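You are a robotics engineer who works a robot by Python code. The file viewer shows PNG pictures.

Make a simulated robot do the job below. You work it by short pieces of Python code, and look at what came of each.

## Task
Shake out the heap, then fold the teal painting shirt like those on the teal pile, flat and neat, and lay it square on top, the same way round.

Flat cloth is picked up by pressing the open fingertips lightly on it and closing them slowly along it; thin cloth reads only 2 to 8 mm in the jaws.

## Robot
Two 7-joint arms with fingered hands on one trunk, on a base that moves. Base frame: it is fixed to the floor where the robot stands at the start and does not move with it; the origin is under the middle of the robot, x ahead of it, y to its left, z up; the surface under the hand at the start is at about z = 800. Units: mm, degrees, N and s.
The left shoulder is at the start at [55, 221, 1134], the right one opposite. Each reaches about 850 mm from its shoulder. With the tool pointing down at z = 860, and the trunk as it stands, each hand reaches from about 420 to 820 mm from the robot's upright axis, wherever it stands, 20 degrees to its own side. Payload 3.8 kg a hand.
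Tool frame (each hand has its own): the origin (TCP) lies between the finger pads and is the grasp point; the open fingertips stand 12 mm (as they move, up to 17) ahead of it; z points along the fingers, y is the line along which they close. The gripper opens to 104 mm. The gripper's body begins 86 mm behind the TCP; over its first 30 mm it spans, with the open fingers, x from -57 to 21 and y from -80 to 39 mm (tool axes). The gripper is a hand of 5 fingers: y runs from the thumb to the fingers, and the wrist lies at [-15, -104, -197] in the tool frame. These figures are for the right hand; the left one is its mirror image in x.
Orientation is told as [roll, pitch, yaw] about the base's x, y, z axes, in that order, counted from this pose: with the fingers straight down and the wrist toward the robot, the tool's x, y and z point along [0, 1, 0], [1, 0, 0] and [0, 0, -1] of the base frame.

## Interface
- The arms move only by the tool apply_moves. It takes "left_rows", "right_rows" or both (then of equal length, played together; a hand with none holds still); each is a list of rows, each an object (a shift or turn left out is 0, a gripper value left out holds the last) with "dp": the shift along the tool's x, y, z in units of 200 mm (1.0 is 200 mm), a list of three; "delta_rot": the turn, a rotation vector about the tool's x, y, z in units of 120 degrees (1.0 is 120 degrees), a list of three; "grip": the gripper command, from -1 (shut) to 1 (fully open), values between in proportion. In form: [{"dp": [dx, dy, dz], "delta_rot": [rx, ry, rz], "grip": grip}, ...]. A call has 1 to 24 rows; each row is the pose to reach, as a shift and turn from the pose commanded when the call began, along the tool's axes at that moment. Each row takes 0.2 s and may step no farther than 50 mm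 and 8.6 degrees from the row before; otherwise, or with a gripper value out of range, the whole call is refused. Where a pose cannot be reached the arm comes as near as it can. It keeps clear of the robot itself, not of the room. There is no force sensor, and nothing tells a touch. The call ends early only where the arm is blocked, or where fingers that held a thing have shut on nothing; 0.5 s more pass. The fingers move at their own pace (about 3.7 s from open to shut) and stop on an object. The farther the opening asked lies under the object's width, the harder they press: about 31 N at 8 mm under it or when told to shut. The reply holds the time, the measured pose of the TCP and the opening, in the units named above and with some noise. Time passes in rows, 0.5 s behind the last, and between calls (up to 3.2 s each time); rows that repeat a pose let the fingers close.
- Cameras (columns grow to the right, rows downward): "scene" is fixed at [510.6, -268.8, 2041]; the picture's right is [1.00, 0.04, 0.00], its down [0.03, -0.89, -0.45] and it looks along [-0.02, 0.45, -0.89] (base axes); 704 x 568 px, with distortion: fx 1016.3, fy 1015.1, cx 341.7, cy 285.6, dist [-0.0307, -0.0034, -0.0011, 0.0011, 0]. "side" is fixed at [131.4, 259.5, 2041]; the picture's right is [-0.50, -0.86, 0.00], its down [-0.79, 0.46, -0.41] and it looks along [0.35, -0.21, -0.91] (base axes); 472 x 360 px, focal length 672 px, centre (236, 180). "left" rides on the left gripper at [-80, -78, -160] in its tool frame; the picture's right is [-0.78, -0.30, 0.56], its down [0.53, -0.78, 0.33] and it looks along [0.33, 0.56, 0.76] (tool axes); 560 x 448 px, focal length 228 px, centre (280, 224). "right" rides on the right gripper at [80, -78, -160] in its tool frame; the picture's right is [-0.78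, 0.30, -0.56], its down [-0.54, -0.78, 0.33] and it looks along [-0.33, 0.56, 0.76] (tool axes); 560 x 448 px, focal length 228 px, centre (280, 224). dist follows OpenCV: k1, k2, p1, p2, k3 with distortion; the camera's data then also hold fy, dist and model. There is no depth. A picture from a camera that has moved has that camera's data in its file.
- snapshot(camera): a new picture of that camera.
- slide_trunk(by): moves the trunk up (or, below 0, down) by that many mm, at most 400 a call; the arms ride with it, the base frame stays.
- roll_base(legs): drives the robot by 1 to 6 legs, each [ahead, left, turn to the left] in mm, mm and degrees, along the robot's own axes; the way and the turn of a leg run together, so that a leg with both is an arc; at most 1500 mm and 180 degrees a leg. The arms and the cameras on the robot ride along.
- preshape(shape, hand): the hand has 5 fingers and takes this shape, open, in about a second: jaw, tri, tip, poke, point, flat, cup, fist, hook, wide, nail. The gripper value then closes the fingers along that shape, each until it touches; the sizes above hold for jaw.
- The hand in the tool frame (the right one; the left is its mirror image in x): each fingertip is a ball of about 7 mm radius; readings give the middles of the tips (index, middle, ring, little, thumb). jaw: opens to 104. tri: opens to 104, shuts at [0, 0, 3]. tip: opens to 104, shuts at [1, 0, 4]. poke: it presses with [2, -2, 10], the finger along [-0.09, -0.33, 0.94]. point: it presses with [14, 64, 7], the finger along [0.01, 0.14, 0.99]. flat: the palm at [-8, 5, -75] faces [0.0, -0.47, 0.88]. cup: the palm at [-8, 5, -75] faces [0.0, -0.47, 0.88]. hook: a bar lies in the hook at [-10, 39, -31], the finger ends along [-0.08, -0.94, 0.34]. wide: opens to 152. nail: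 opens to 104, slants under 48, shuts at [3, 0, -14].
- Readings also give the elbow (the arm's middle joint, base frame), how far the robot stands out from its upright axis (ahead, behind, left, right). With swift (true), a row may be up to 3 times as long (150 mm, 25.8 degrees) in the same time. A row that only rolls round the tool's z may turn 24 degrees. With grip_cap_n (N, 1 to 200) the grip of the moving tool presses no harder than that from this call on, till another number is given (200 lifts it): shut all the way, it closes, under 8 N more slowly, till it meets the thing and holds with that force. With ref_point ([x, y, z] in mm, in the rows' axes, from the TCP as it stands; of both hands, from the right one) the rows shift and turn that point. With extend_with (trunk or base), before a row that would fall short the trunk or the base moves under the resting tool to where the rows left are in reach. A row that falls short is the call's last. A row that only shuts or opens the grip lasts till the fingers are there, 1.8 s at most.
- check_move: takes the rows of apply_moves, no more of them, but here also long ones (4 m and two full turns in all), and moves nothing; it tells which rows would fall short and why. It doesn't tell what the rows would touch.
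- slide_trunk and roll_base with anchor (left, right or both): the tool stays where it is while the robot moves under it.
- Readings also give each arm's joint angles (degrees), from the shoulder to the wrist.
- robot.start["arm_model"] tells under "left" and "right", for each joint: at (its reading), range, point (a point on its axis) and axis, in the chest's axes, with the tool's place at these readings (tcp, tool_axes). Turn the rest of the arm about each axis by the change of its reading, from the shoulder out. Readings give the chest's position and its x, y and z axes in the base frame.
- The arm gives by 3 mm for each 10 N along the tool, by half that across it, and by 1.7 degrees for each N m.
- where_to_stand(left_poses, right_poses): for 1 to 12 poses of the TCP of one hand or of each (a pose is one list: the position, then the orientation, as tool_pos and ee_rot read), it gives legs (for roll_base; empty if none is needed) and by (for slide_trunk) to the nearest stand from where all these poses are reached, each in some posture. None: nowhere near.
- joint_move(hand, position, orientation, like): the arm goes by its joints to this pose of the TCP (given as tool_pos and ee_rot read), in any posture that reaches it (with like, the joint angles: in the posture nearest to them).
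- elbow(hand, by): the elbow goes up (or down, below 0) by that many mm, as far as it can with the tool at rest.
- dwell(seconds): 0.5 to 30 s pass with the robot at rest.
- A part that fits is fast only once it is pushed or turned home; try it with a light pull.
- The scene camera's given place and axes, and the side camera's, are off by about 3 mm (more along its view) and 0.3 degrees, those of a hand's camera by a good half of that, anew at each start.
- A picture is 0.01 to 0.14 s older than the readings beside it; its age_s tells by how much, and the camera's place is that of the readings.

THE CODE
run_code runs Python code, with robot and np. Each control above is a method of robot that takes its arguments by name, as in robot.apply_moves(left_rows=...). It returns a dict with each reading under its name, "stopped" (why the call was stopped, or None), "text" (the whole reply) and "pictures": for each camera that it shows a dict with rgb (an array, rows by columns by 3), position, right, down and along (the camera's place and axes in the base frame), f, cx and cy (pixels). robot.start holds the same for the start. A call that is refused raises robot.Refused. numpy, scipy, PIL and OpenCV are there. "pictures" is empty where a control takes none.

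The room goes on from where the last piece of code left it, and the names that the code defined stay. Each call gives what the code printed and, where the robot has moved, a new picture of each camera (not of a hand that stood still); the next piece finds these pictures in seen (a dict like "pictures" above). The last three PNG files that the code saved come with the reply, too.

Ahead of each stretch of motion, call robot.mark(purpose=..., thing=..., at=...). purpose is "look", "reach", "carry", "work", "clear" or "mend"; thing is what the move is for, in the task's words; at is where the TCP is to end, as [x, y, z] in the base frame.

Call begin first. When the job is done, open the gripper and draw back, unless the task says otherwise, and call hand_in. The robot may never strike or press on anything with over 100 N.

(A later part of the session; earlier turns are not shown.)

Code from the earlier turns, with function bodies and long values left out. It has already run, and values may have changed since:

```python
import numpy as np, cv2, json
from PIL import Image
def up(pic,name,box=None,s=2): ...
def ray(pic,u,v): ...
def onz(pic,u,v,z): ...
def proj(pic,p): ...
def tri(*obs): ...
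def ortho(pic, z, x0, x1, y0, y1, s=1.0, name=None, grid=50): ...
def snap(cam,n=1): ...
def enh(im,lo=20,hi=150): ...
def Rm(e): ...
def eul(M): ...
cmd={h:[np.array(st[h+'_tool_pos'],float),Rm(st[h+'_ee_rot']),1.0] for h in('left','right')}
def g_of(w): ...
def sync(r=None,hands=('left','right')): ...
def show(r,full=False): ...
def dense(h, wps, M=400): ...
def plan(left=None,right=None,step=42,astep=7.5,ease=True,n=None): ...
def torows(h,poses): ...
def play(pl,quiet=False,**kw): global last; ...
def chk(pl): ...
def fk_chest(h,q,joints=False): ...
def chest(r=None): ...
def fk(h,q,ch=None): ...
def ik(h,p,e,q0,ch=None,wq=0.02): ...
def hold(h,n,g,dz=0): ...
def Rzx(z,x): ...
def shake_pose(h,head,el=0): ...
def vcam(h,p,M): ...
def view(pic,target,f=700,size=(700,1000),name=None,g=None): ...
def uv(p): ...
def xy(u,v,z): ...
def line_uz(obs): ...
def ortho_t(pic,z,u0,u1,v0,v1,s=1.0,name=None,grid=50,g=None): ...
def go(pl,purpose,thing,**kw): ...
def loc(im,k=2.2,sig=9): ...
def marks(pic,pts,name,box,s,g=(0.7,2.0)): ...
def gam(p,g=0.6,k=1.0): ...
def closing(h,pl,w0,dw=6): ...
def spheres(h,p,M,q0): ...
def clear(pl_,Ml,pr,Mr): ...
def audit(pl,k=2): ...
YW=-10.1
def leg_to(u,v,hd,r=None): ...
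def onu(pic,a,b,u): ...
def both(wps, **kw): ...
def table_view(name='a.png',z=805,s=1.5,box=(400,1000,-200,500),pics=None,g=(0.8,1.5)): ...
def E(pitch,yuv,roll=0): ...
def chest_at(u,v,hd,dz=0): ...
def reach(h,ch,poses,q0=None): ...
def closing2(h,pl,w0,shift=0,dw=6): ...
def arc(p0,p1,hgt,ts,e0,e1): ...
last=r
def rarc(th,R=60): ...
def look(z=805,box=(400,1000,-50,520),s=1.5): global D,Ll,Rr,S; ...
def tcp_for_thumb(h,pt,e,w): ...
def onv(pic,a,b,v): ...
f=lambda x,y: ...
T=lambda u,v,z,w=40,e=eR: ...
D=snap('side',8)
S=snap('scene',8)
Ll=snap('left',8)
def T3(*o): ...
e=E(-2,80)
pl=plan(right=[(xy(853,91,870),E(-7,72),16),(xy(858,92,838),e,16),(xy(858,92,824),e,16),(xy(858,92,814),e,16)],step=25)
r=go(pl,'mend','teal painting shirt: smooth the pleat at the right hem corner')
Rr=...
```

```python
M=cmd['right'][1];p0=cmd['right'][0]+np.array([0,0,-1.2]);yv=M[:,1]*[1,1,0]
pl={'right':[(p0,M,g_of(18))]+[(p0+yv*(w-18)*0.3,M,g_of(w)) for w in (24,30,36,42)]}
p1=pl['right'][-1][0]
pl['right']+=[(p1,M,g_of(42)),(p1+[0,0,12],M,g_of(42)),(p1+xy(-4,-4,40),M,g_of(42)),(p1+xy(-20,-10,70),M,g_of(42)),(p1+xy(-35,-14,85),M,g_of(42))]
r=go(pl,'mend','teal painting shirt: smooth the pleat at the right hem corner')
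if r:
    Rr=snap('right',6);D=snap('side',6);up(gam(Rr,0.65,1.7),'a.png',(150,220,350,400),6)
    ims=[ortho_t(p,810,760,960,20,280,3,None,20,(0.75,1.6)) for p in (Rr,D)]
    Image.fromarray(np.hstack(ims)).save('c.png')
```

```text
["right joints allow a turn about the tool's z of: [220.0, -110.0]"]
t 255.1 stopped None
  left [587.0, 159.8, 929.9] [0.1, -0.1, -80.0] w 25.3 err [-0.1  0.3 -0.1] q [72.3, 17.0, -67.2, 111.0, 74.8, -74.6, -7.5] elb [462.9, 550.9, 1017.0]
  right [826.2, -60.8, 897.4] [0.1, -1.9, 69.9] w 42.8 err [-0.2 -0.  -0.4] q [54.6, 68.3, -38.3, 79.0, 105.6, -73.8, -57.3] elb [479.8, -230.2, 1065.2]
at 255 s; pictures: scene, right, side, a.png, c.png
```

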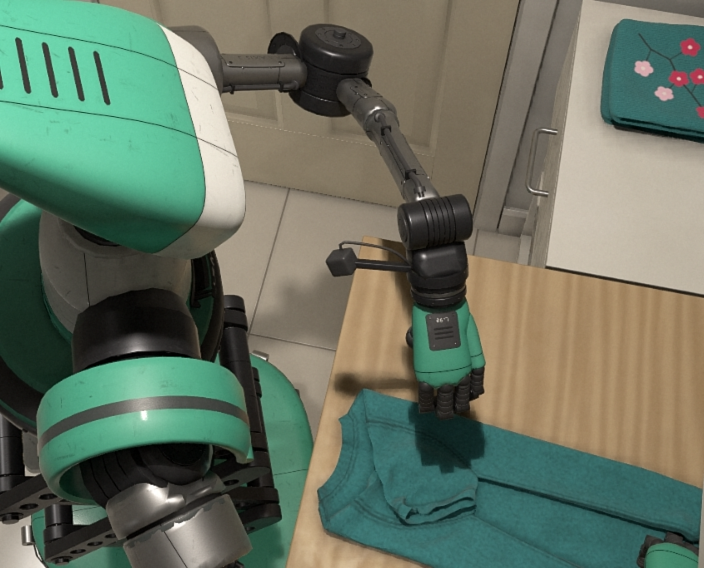

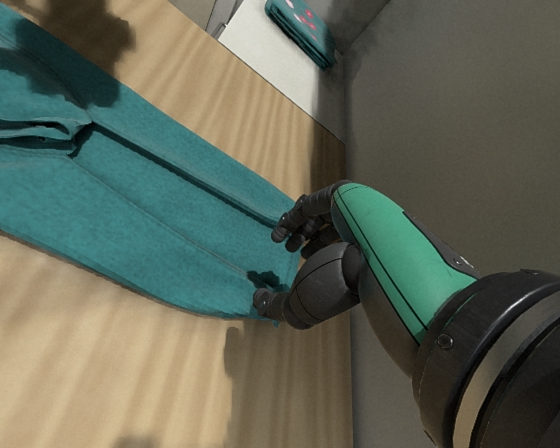

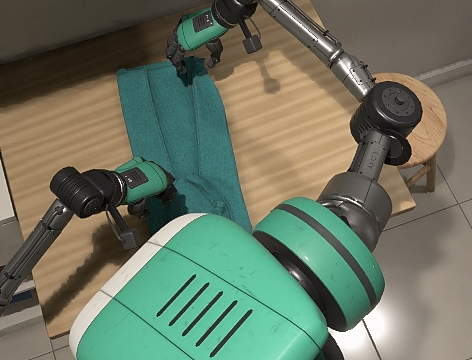

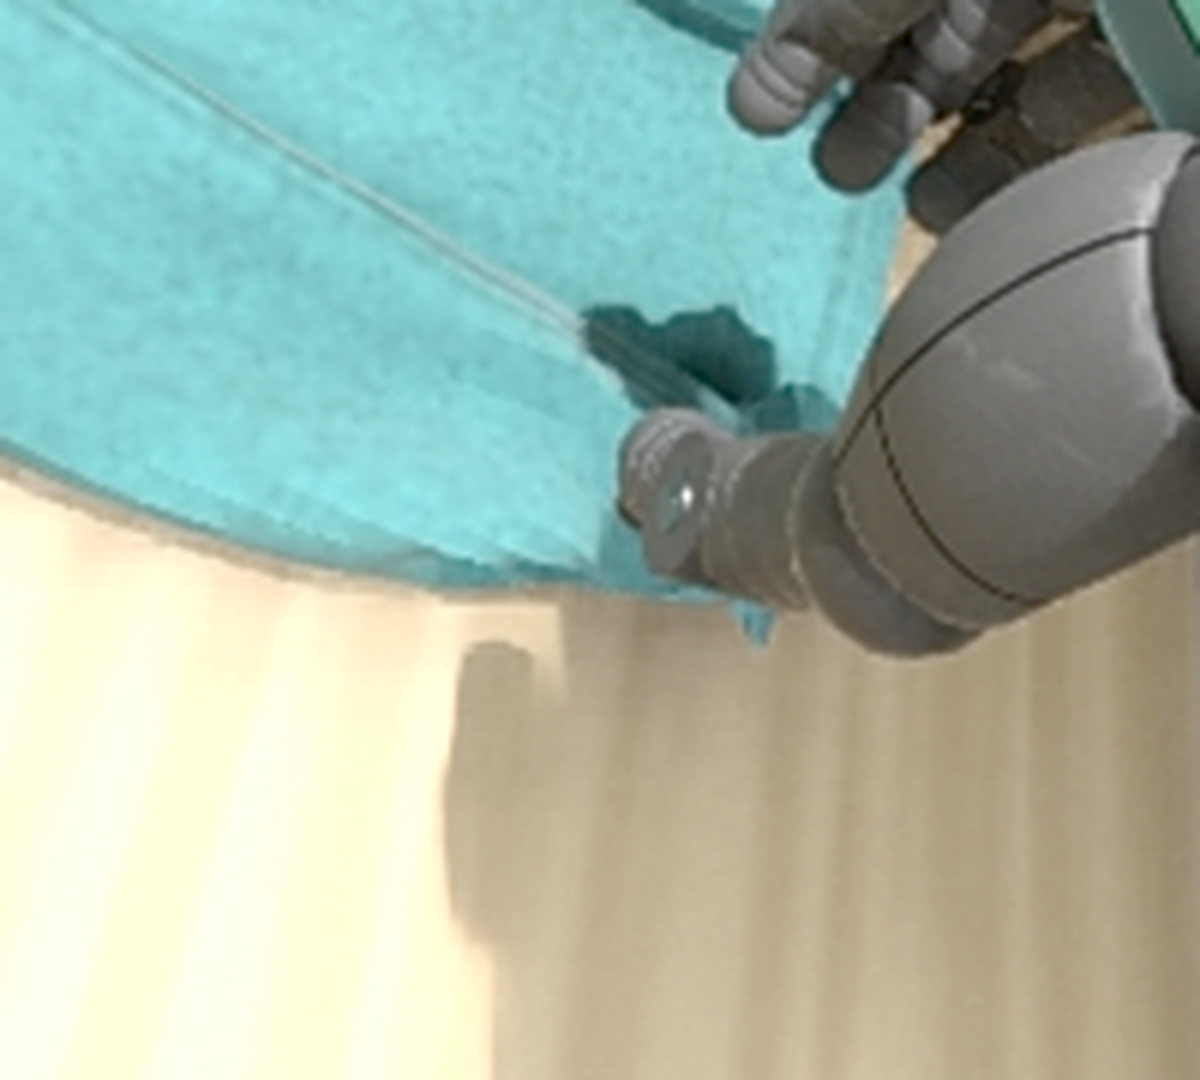

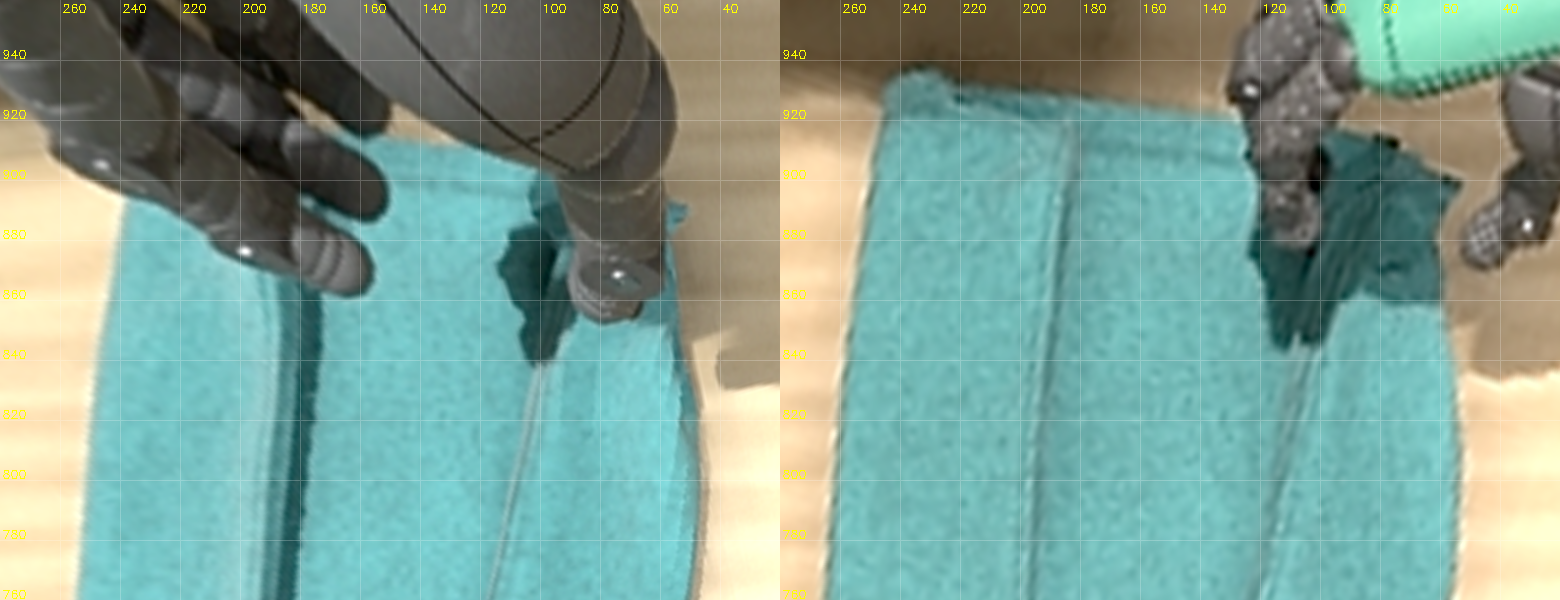

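```python
show(last);print(last['robot x, y, heading'],uv(list(last['robot x, y, heading'][:2])+[0]))
AX=-6.0
def tcp_for_finger(pt,e,w):
    M=Rm(e);return pt-M@np.array([0,(w/2+7),3.7])
ch=chest_at(-70,250,AX)
for yin in (12,18):
  for h,sg,v,u0 in(('left',-1,274,496),('right',1,122,486)):
    e=lambda p:E(p,AX+sg*yin)
    poses=[(tcp_for_finger(xy(u0,v,809),e(-38),80),e(-38)),(xy(425,v+6,808),e(-38)),(xy(410,v+8,950),e(-25)),(xy(405,v+8,1130),e(-20)),(xy(500,v-2,960),e(-15)),(xy(615,v-14,830),e(-5))]
    print(yin,h)
    for x in reach(h,ch,poses): print('   ',x)
print(robot.where_to_stand(left_poses=[list(xy(425,280,808))+list(E(-38,-24)),list(xy(615,260,830))+list(E(-5,-24))],right_poses=[list(xy(425,128,808))+list(E(-38,12)),list(xy(615,108,830))+list(E(-5,12))]))
```

```text
t 255.1 stopped None
  left [587.0, 159.8, 929.9] [0.1, -0.1, -80.0] w 25.3 err [-0.1  0.3 -0.1] q [72.3, 17.0, -67.2, 111.0, 74.8, -74.6, -7.5] elb [462.9, 550.9, 1017.0]
  right [826.2, -60.8, 897.4] [0.1, -1.9, 69.9] w 42.8 err [-0.2 -0.  -0.4] q [54.6, 68.3, -38.3, 79.0, 105.6, -73.8, -57.3] elb [479.8, -230.2, 1065.2]
[215.1, 207.5, 12.8] [175.4 242.    0. ]
12 left
    ([-7, 0, -12, 116, -1, -25, -3], 0.1, [-44, 460, 845])
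    ([-13, -2, -14, 124, -4, -28, -3], 0.0, [-76, 453, 852])
    ([7, -12, -17, 141, -10, -79, -7], 0.0, [19, 392, 849])
    ([48, -23, -12, 134, -18, -115, -10], 11.2, [183, 323, 944])
    ([31, -18, -7, 117, -10, -89, -10], 0.0, [129, 354, 890])
    ([46, -14, 0, 74, -6, -70, -8], 0.0, [194, 373, 925])
12 right
    ([-5, -3, -14, 114, -4, -25, -2], 0.1, [-80, 48, 844])
    ([-9, -4, -15, 121, -7, -29, -2], 0.0, [-100, 59, 849])
    ([9, -15, -18, 136, -13, -78, -7], 0.0, [-1, 104, 854])
    ([51, -23, -13, 129, -17, -115, -7], 3.9, [171, 121, 954])
    ([34, -18, -8, 112, -10, -87, -7], 0.0, [114, 99, 895])
    ([50, -13, -2, 67, -6, -67, -5], 0.0, [176, 68, 940])
18 left
    ([-4, 10, -14, 115, 10, -25, -3], 0.1, [-24, 510, 846])
    ([-10, 8, -14, 124, 5, -29, -3], 0.0, [-56, 500, 850])
    ([12, 2, -15, 140, 4, -80, 0], 0.0, [49, 459, 843])
    ([60, 13, -19, 132, 28, -115, 25], 0.1, [254, 494, 977])
    ([42, 19, -25, 116, 21, -85, 18], 0.0, [189, 527, 912])
    ([52, 10, -28, 73, 22, -66, 7], 0.0, [228, 475, 941])
18 right
    ([-2, 8, -15, 113, 6, -26, -2], 0.1, [-71, -5, 843])
    ([-6, 5, -16, 121, 2, -30, -2], 0.0, [-90, 9, 845])
    ([14, -2, -17, 136, 0, -80, 0], 0.0, [16, 34, 846])
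    ([60, 6, -19, 128, 20, -115, 19], 0.1, [201, -22, 970])
    ([42, 11, -23, 112, 16, -86, 13], 0.0, [135, -42, 906])
    ([54, 4, -24, 66, 18, -65, 4], 0.0, [186, -8, 948])
{'stopped': None, 'text': 'legs: []\nby: 100.0', 'legs': [], 'by': 100.0, 'pictures': {}}
at 255 s; pictures: scene, side
```

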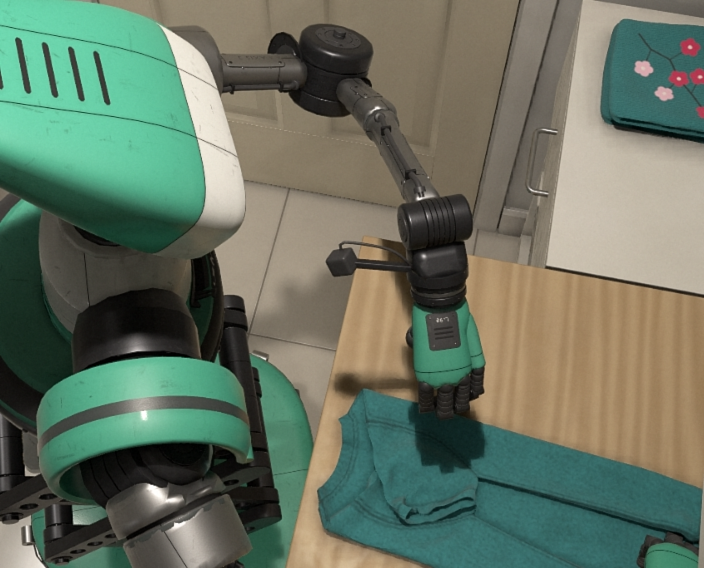

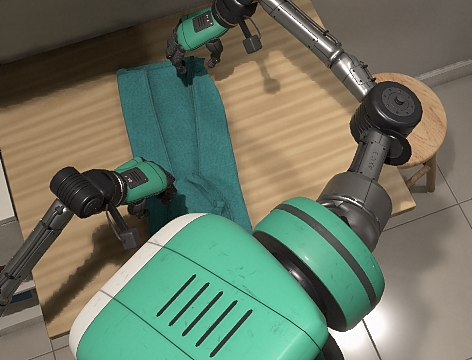

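```python
leg=leg_to(-80,251,YW+AX);print(leg)
robot.mark(purpose='reach',thing='teal painting shirt: shoulders, for the half fold',at=[round(float(x)) for x in xy(413,-200,897)])
r=robot.roll_base(legs=[leg]);last=r;sync();show(r);print(r['robot x, y, heading'],uv(list(r['robot x, y, heading'][:2])+[0]),r['stands out'])
print(uv(cmd['left'][0]),uv(cmd['right'][0]))
look(802,(380,1000,-50,400),1.6)
```

```text
[-253.96782670715754, 46.91922471529645, -28.900000000000002]
t 257.6 stopped None
  left [264.4, 39.6, 929.3] [0.0, -0.1, -108.9] w 25.3 err [0. 0. 0.] q [72.3, 17.0, -67.2, 111.0, 74.8, -74.6, -7.5] elb [343.9, 443.0, 1017.1]
  right [368.4, -269.0, 897.1] [0.2, -1.9, 41.1] w 42.8 err [0. 0. 0.] q [54.8, 68.1, -38.4, 78.8, 105.5, -74.0, -57.3] elb [-17.1, -250.0, 1063.9]
[-36.7, 258.6, -16.0] [-81.5 248.2   0. ] [610.0, 370.0, 350.0, 550.0]
[253.4  85.4 929.3] [ 409.9 -200.2  897.1]
at 258 s; pictures: scene, right, left, side, a.png, b.png
```

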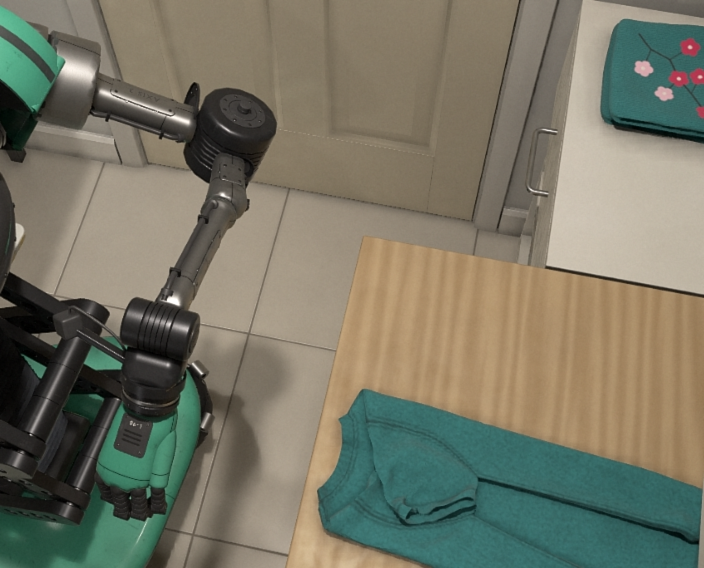

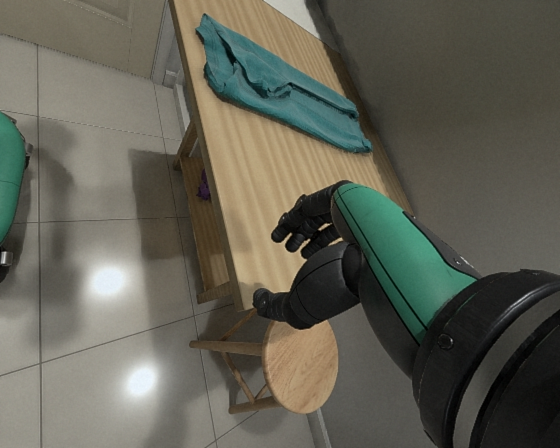

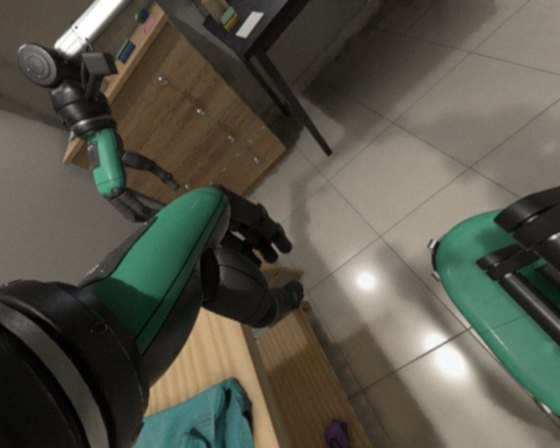

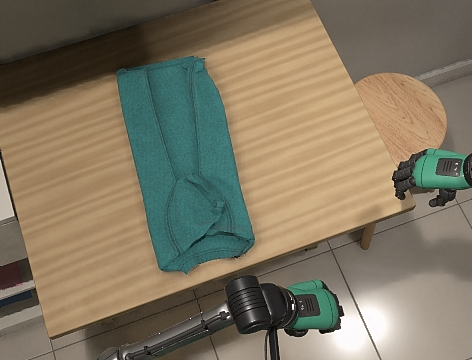

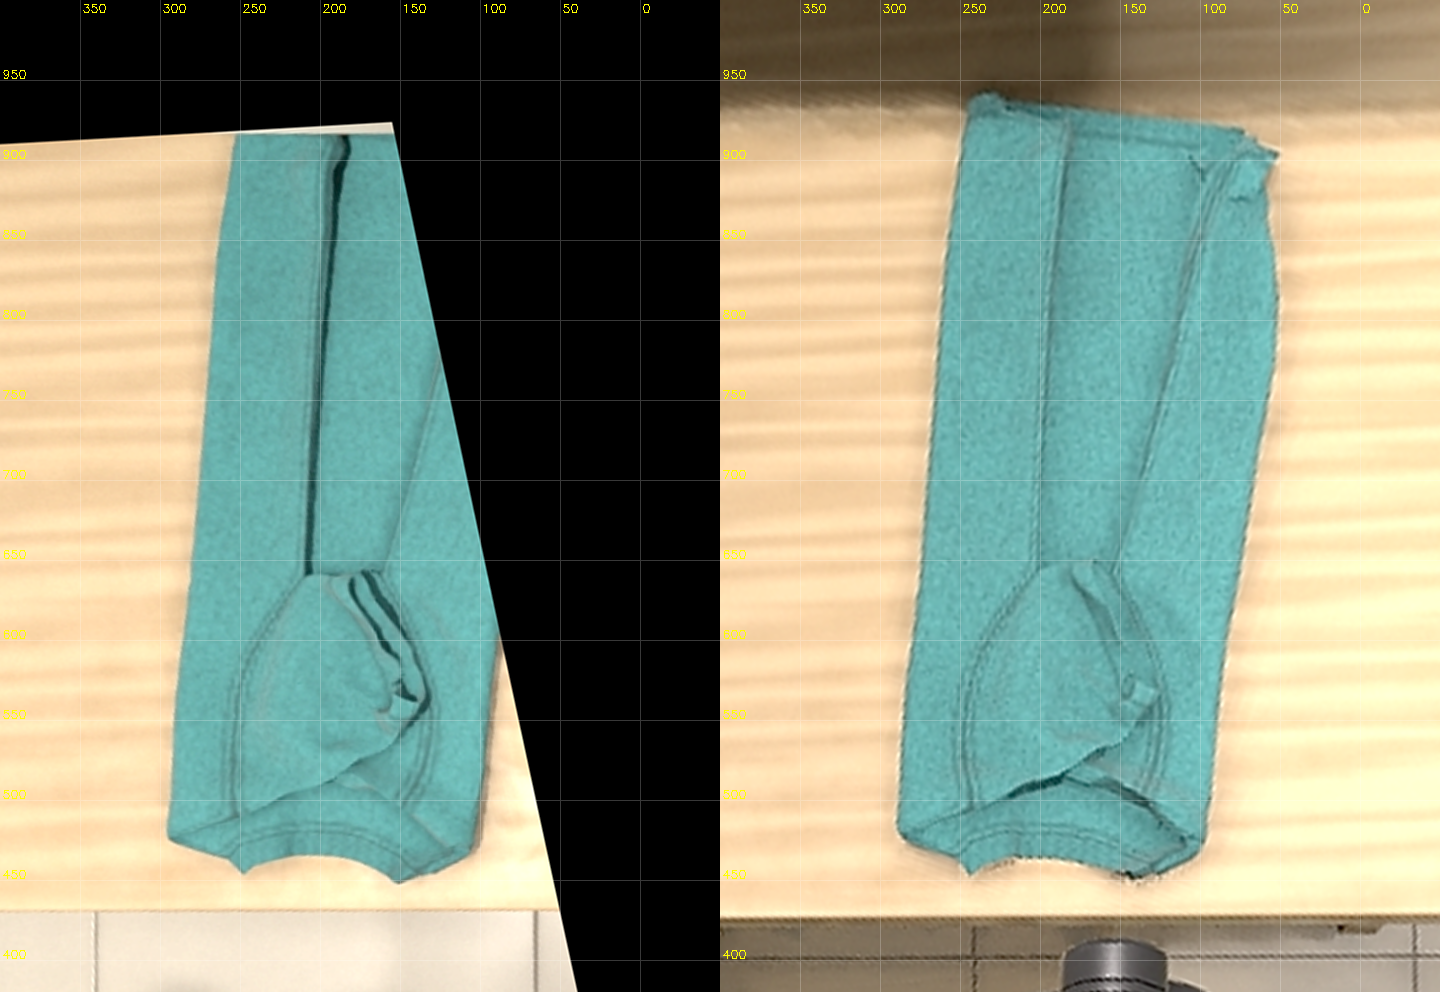

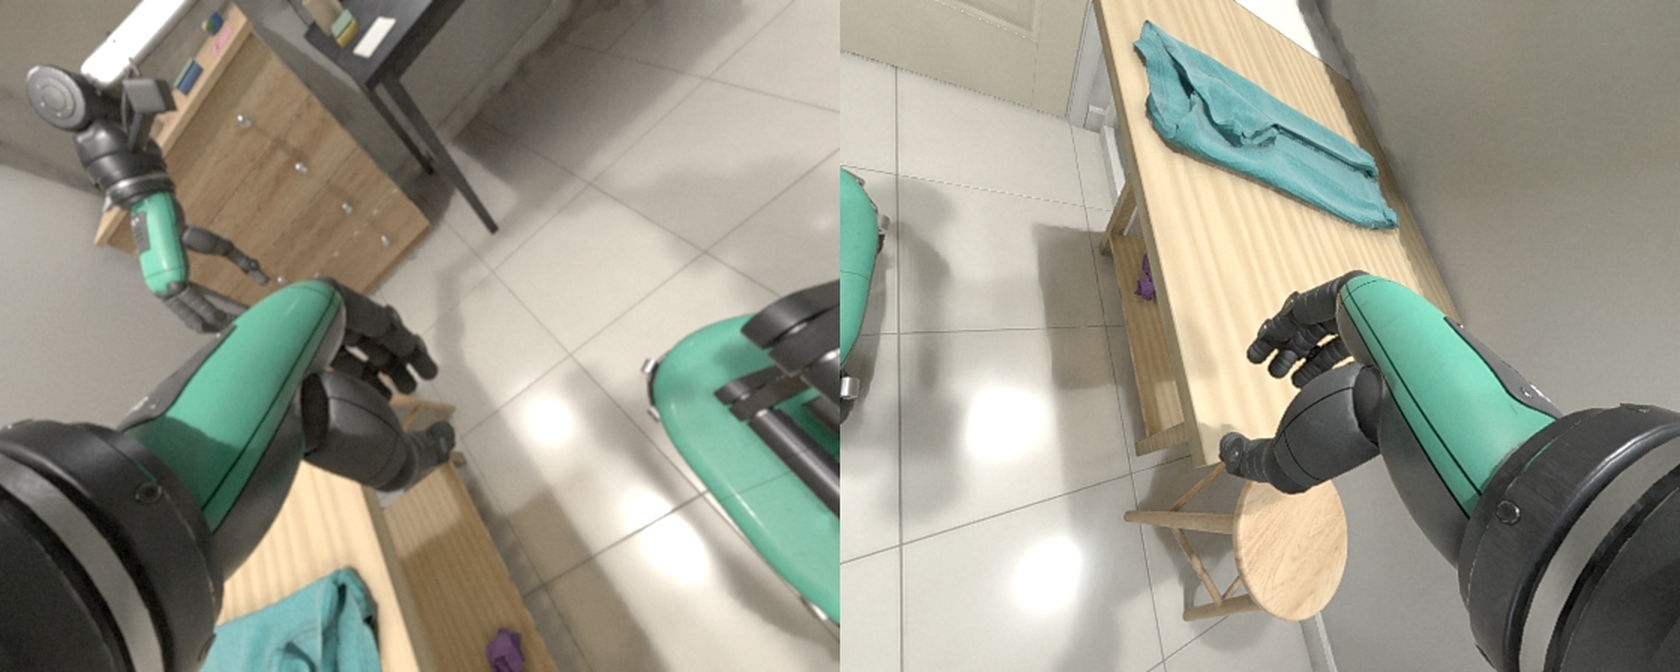

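```python
YI=15
eH={'left':lambda p,y=YI:E(p,AX-y),'right':lambda p,y=YI:E(p,AX+y)}
def F(h,u,v,z,p,w,y=YI):
    e=eH[h](p,y);return (tcp_for_finger(xy(u,v,z),e,w),e,w)
def tips(pl,k=1):
    for h,ps in pl.items():
        print(h)
        for p,M,g in ps[::k]+[ps[-1]]:
            w=(g+1)*52;print('  tcp',uv(p),'fing',uv(p+M@[0,w/2+7,3.7]),'thumb',uv(p+M@[0,-w/2-8,3]),'w',round(w))
pl=plan(left=[(xy(320,190,915),E(-12,-65),80),(xy(410,272,880),E(-25,-32),80),F('left',490,274,862,-29,80),F('left',496,272,836,-29,80)],
        right=[(xy(415,-95,895),E(-12,38),80),(xy(420,55,880),E(-25,17),80),F('right',480,119,862,-29,80),F('right',486,120,836,-29,80)])
tips(pl,2);audit(pl,3)
```

```text
left
  tcp [259.2  97.3 928.8] fing [254.8  50.4 926.1] thumb [263.6 145.  924.7] w 80
  tcp [285.1 142.9 923.9] fing [292.3  96.3 925.4] thumb [278.  189.7 915.7] w 80
  tcp [315.1 184.2 916.3] fing [333.3 141.1 921.8] thumb [297.1 227.  903.9] w 80
  tcp [349.2 222.7 906.5] fing [376.7 185.7 916.4] thumb [322.4 259.  889.9] w 80
  tcp [387.8 257.6 891.3] fing [422.4 229.  905.6] thumb [354.4 285.3 870.4] w 80
  tcp [432.4 282.9 864.7] fing [471.4 263.5 882.8] thumb [395.4 301.3 840.3] w 80
  tcp [455.9 287.4 816.5] fing [496. 272. 836.] thumb [418.1 301.9 790.6] w 80
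  tcp [455.9 287.4 816.5] fing [496. 272. 836.] thumb [418.1 301.9 790.6] w 80
right
  tcp [ 410.4 -191.4  897.1] fing [ 440.8 -155.4  895.8] thumb [ 379.6 -227.9  891.6] w 80
  tcp [ 412.5 -150.7  896.5] fing [ 446.2 -117.8  898.6] thumb [ 378.8 -183.7  887.5] w 80
  tcp [ 414.7 -102.7  895.2] fing [451.1 -73.4 900.9] thumb [ 378.5 -131.9  882.8] w 80
  tcp [415.5 -45.7 892.5] fing [455.2 -22.3 902.4] thumb [376.7 -68.8 875.9] w 80
  tcp [416.8  20.1 885.7] fing [458.5  36.8 900. ] thumb [376.6   4.  864.9] w 80
  tcp [427.5  90.6 865.9] fing [469.9 100.4 884. ] thumb [387.2  81.3 841.5] w 80
  tcp [443.6 113.3 816.5] fing [486. 120. 836.] thumb [403.6 106.9 790.6] w 80
  tcp [443.6 113.3 816.5] fing [486. 120. 836.] thumb [403.6 106.9 790.6] w 80
[259.2  97.3 928.8] [ 410.4 -191.4  897.1] sep 327 (225, (2, 6), 0.0, 0.0)
[299.6 164.1 920.3] [ 413.6 -127.5  895.9] sep 314 (228, (1, 2), 0.1, 0.1)
[349.2 222.7 906.5] [415.5 -45.7 892.5] sep 277 (208, (1, 2), 0.1, 0.2)
[408.9 271.4 880.6] [419.8  53.3 880.3] sep 218 (130, (6, 6), 0.2, 0.2)
[455.9 287.4 816.5] [443.6 113.3 816.5] sep 175 (34, (6, 6), 0.2, 0.3)
[455.9 287.4 816.5] [443.6 113.3 816.5] sep 175 (34, (6, 6), 0.2, 0.3)
at 258 s; pictures: none, as the robot has not moved
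```

```python
r=go(pl,'reach','teal painting shirt: shoulders, for the half fold')
if r:
    print(r['left_fingertips'],r['right_fingertips'],r['left_gripper_width'],r['right_gripper_width'])
    look(802,(380,1000,-50,400),1.6)
    ims=[ortho_t(p,801,400,580,60,340,3,None,20,(0.75,1.4)) for p in (Ll,Rr)]
    Image.fromarray(np.hstack(ims)).save('c.png')
```

```text
["left joints allow a turn about the tool's z of: [50.0, -120.0]", "right joints allow a turn about the tool's z of: [100.0, -50.0]"]
t 260.7 stopped None
  left [498.9, 203.3, 817.2] [0.3, -28.9, -31.1] w 79.4 err [-0.4  0.3  0.7] q [28.9, 45.1, -49.3, 119.6, -7.5, -48.6, 58.6] elb [219.9, 615.9, 934.1]
  right [455.7, 35.0, 816.8] [0.3, -28.9, -1.2] w 80.4 err [-0.9  1.3  0.3] q [25.8, 39.6, -45.1, 118.0, -7.0, -48.5, 52.7] elb [-8.1, -154.9, 914.0]
[[-6.1, 47.4, 3.9], [10.6, 46.9, 3.9], [27.1, 47.7, 0.1], [43.3, 48.3, -14.8], [0.1, -49.6, 3.0]] [[6.3, 46.8, 3.9], [-10.8, 46.8, 3.9], [-27.6, 47.4, -0.2], [-42.6, 48.0, -14.6], [0.2, -48.4, 2.0]] 79.4 80.4
at 261 s; pictures: scene, right, left, side, a.png, b.png, c.png
```

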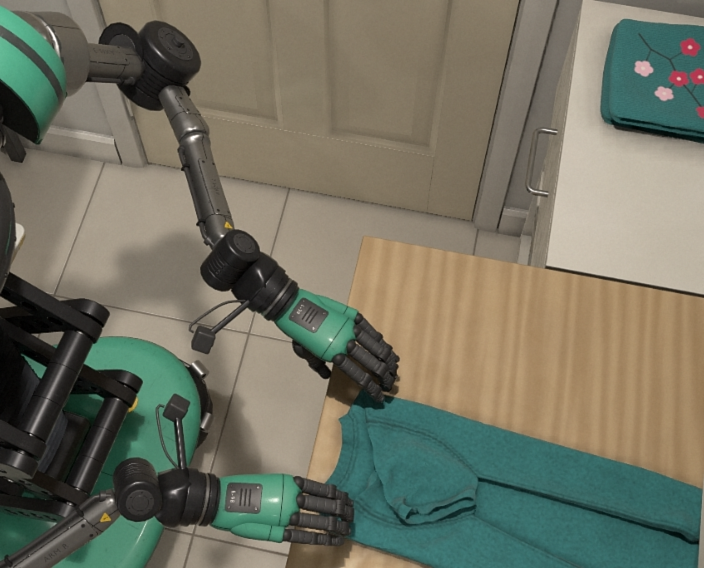

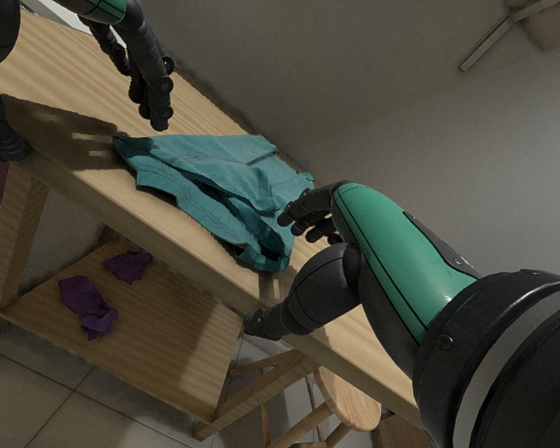

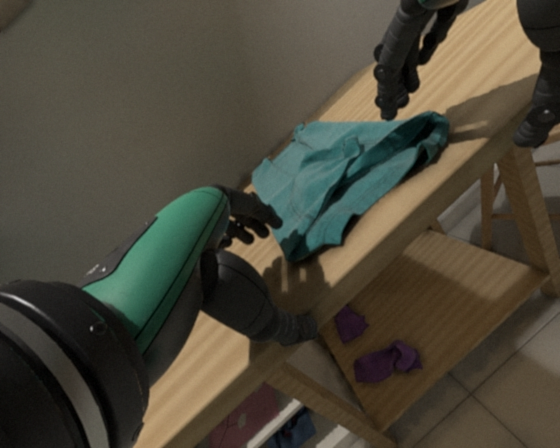

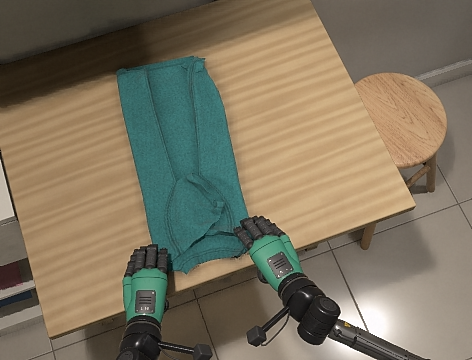

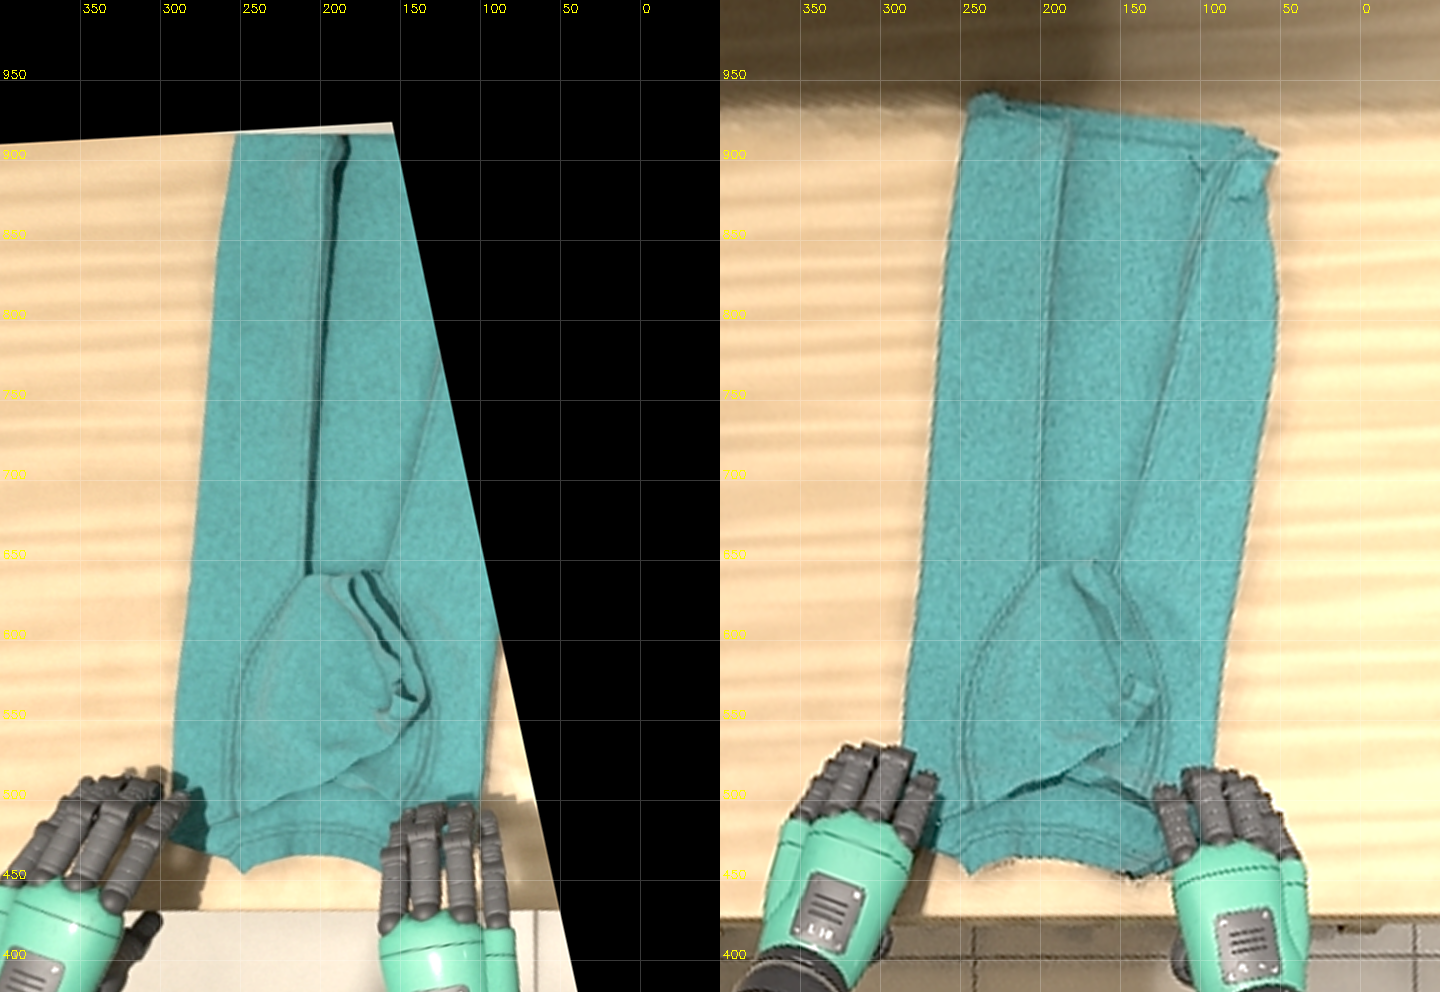

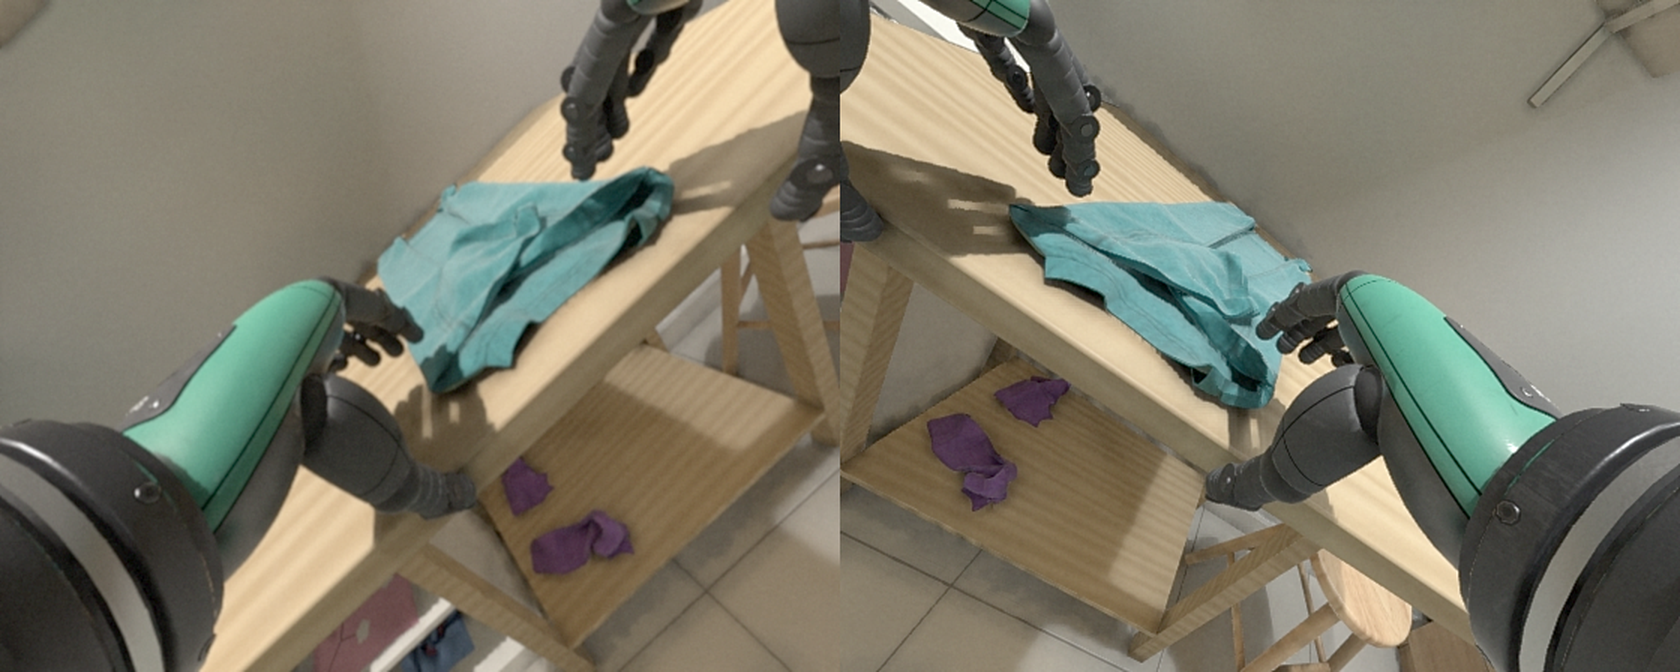

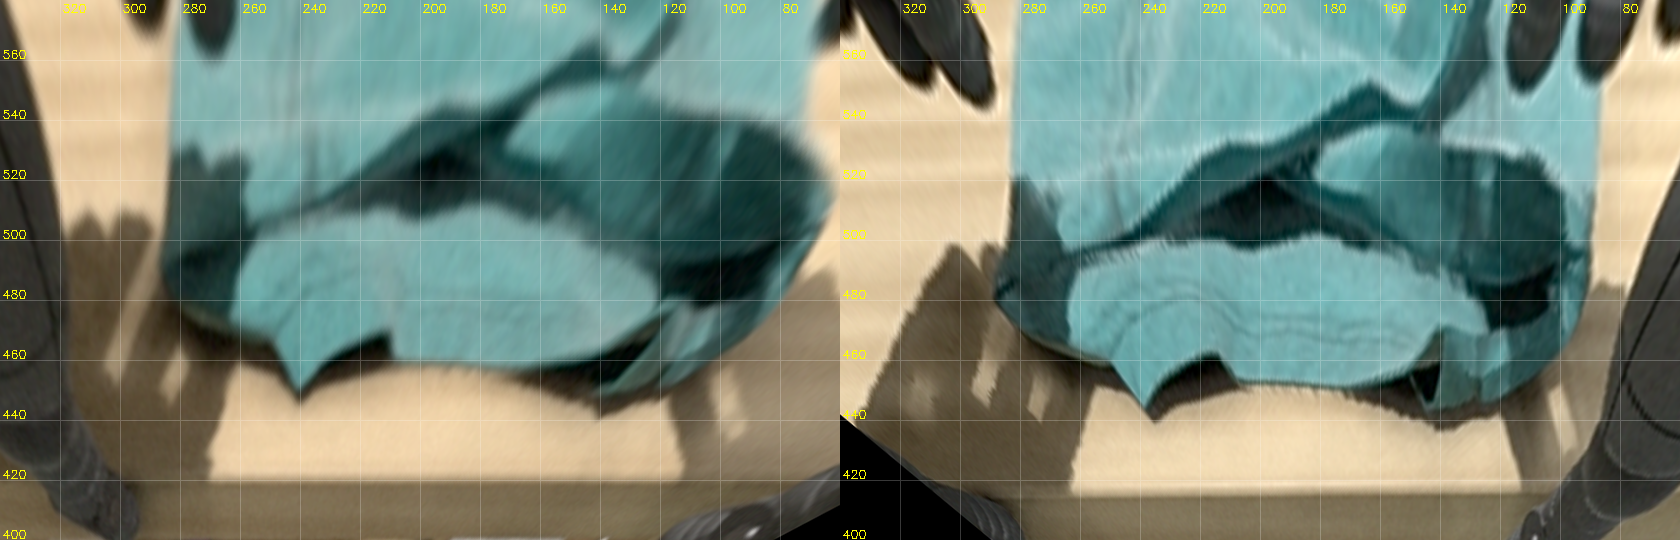

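```python
def tips_base(h,r=None):
    r=r or last;p=np.array(r[h+'_tool_pos']);M=Rm(r[h+'_ee_rot']);return [p+M@np.array(t) for t in r[h+'_fingertips']]
from PIL import ImageDraw
def overlay(pic,pts,box,s,name,g=(0.65,1.5),rad=7):
    im=Image.fromarray(gam(pic,*g)).crop(box);im=im.resize((im.width*s,im.height*s),Image.LANCZOS);d=ImageDraw.Draw(im)
    for p in pts:
        a,b=proj(pic,p);dist=(np.array(p)-pic['position'])@np.array(pic['along']);rr=rad*pic['f']/dist*s
        x,y=(a+0.5-box[0])*s,(b+0.5-box[1])*s;d.ellipse([x-rr,y-rr,x+rr,y+rr],outline=(255,0,0))
    if name: im.save(name)
    return im
S=snap('scene',6);D=snap('side',6)
pts=tips_base('left')+tips_base('right')
overlay(S,pts,(280,320,420,560),5,'a.png');overlay(D,pts,(115,205,305,315),7,'b.png')
a=overlay(Ll,pts,(200,40,560,380),2,None);b=overlay(Rr,pts,(0,40,360,380),2,None)
Image.fromarray(np.hstack([np.array(a),np.array(b)])).save('c.png')
for p in pts: print(uv(p))
```

```text
[493.9 266.4 836.7]
[499.4 282.2 836.5]
[504.2 298.  840.3]
[503.7 315.4 853.7]
[416.4 302.8 790.6]
[483.8 127.2 836. ]
[486.5 110.4 836. ]
[487.7  93.5 839.8]
[483.8  77.6 852.6]
[401.6 108.2 791.7]
at 261 s; pictures: a.png, b.png, c.png
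```

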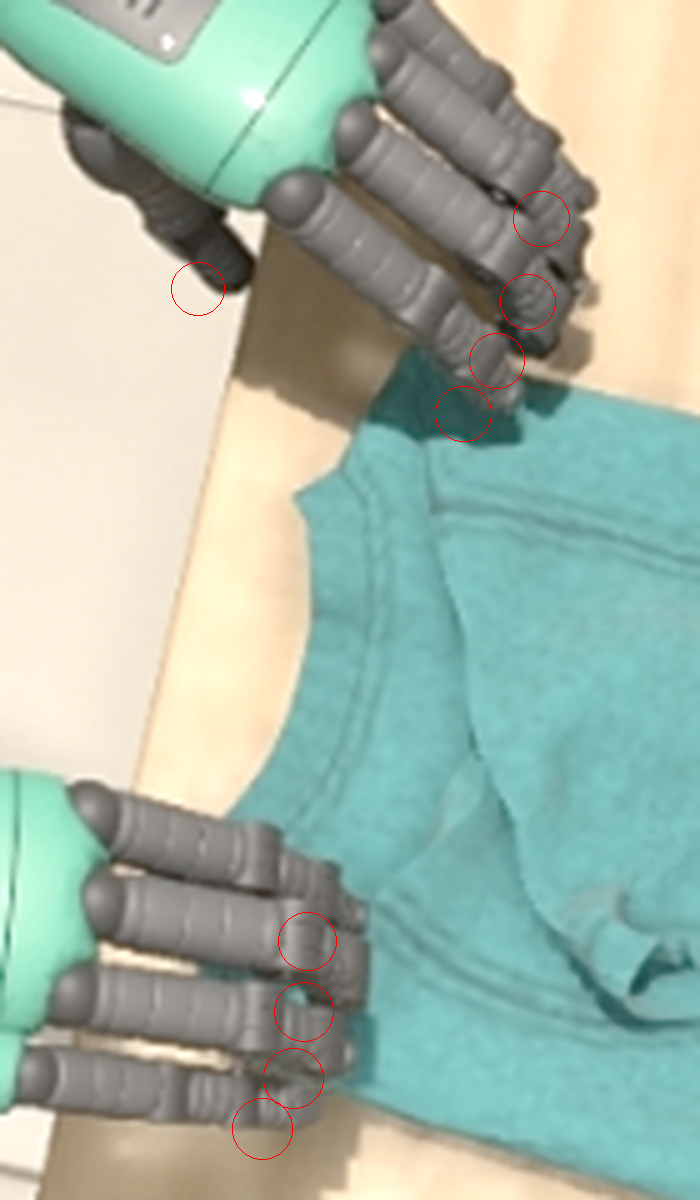

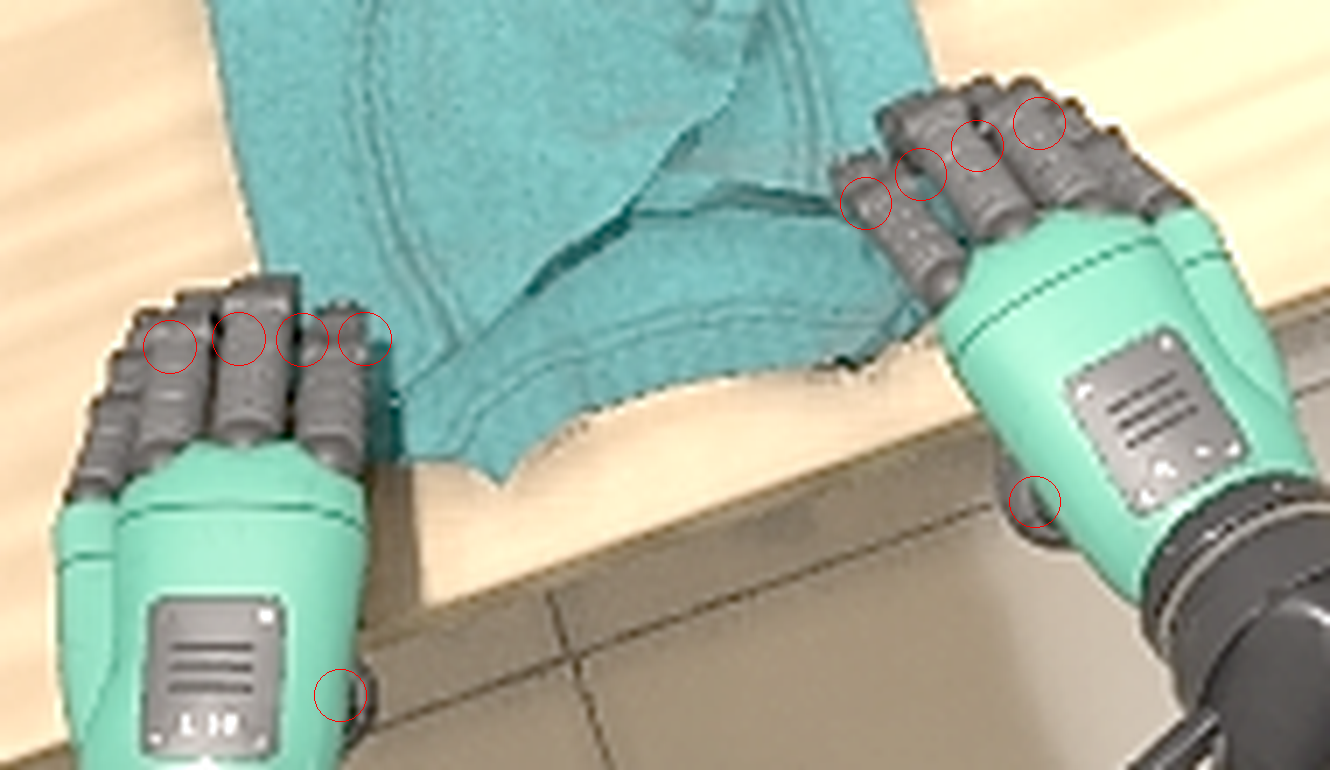

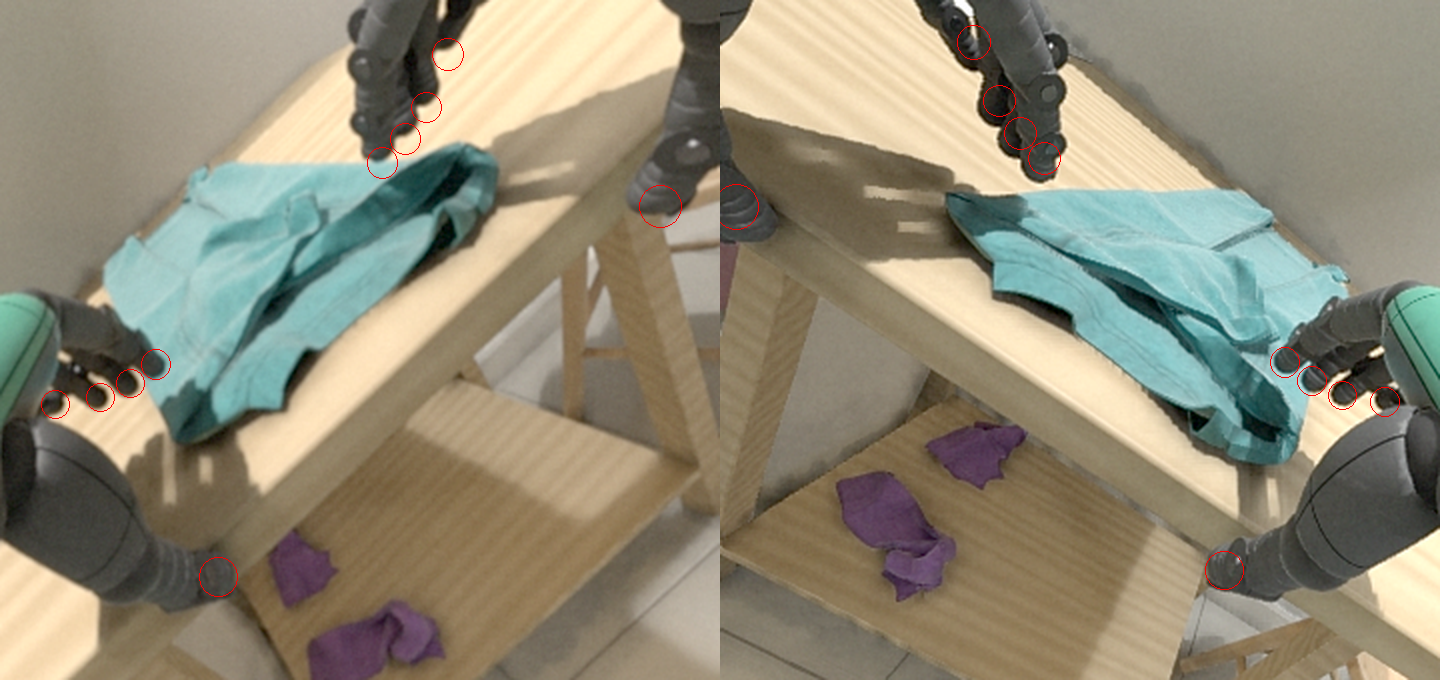

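```python
pl=plan(left=[F('left',489,268,828,-29,80),F('left',488,266,816,-29,80),F('left',488,266,809,-29,80)],
        right=[F('right',479,117,828,-29,80),F('right',476,116,815,-29,80),F('right',476,116,807,-29,80)],n=4)
r=go(pl,'reach','teal painting shirt: shoulders, for the half fold')
def hands(name='c.png',box=((180,100,480,380),(80,100,380,380)),s=3):
    global Ll,Rr
    Ll=snap('left',3);Rr=snap('right',3)
    ims=[np.array(Image.fromarray(gam(p,0.65,1.5)).crop(b).resize(((b[2]-b[0])*s,(b[3]-b[1])*s),Image.LANCZOS)) for p,b in zip((Ll,Rr),box)]
    Image.fromarray(np.hstack(ims)).save(name)
if r:
    print(r['left_fingertips'],r['right_fingertips'])
    for h in('left','right'): print([uv(p) for p in tips_base(h)])
    hands()
```

```text
["left joints allow a turn about the tool's z of: [60.0, -110.0]", "right joints allow a turn about the tool's z of: [100.0, -60.0]"]
t 261.9 stopped None
  left [490.5, 198.5, 791.0] [0.3, -29.0, -31.2] w 79.4 err [0.1 0.  1.5] q [25.8, 43.0, -50.0, 117.1, -12.9, -46.4, 60.5] elb [208.9, 609.9, 922.1]
  right [445.8, 31.9, 788.4] [0.2, -28.9, -1.1] w 80.4 err [-0.3  0.3  0.9] q [21.7, 39.7, -44.7, 116.2, -11.5, -44.6, 54.9] elb [-23.0, -151.2, 908.1]
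[[-6.1, 47.4, 3.9], [10.6, 46.9, 3.9], [27.1, 47.7, 0.1], [43.3, 48.3, -14.8], [0.6, -48.2, 3.1]] [[6.3, 46.8, 3.9], [-10.8, 46.8, 3.9], [-27.6, 47.4, -0.2], [-42.6, 48.0, -14.6], [0.2, -48.4, 2.0]]
[array([486.4, 260.2, 810.5]), array([491.9, 275.9, 810.4]), array([496.7, 291.7, 814.2]), array([496.3, 309.2, 827.6]), array([410.4, 296.7, 764.9])]
[array([474.6, 122.5, 807.6]), array([477.3, 105.6, 807.6]), array([478.6,  88.8, 811.4]), array([474.6,  72.9, 824.2]), array([392.4, 103.3, 763.3])]
at 262 s; pictures: scene, right, left, side, c.png
```

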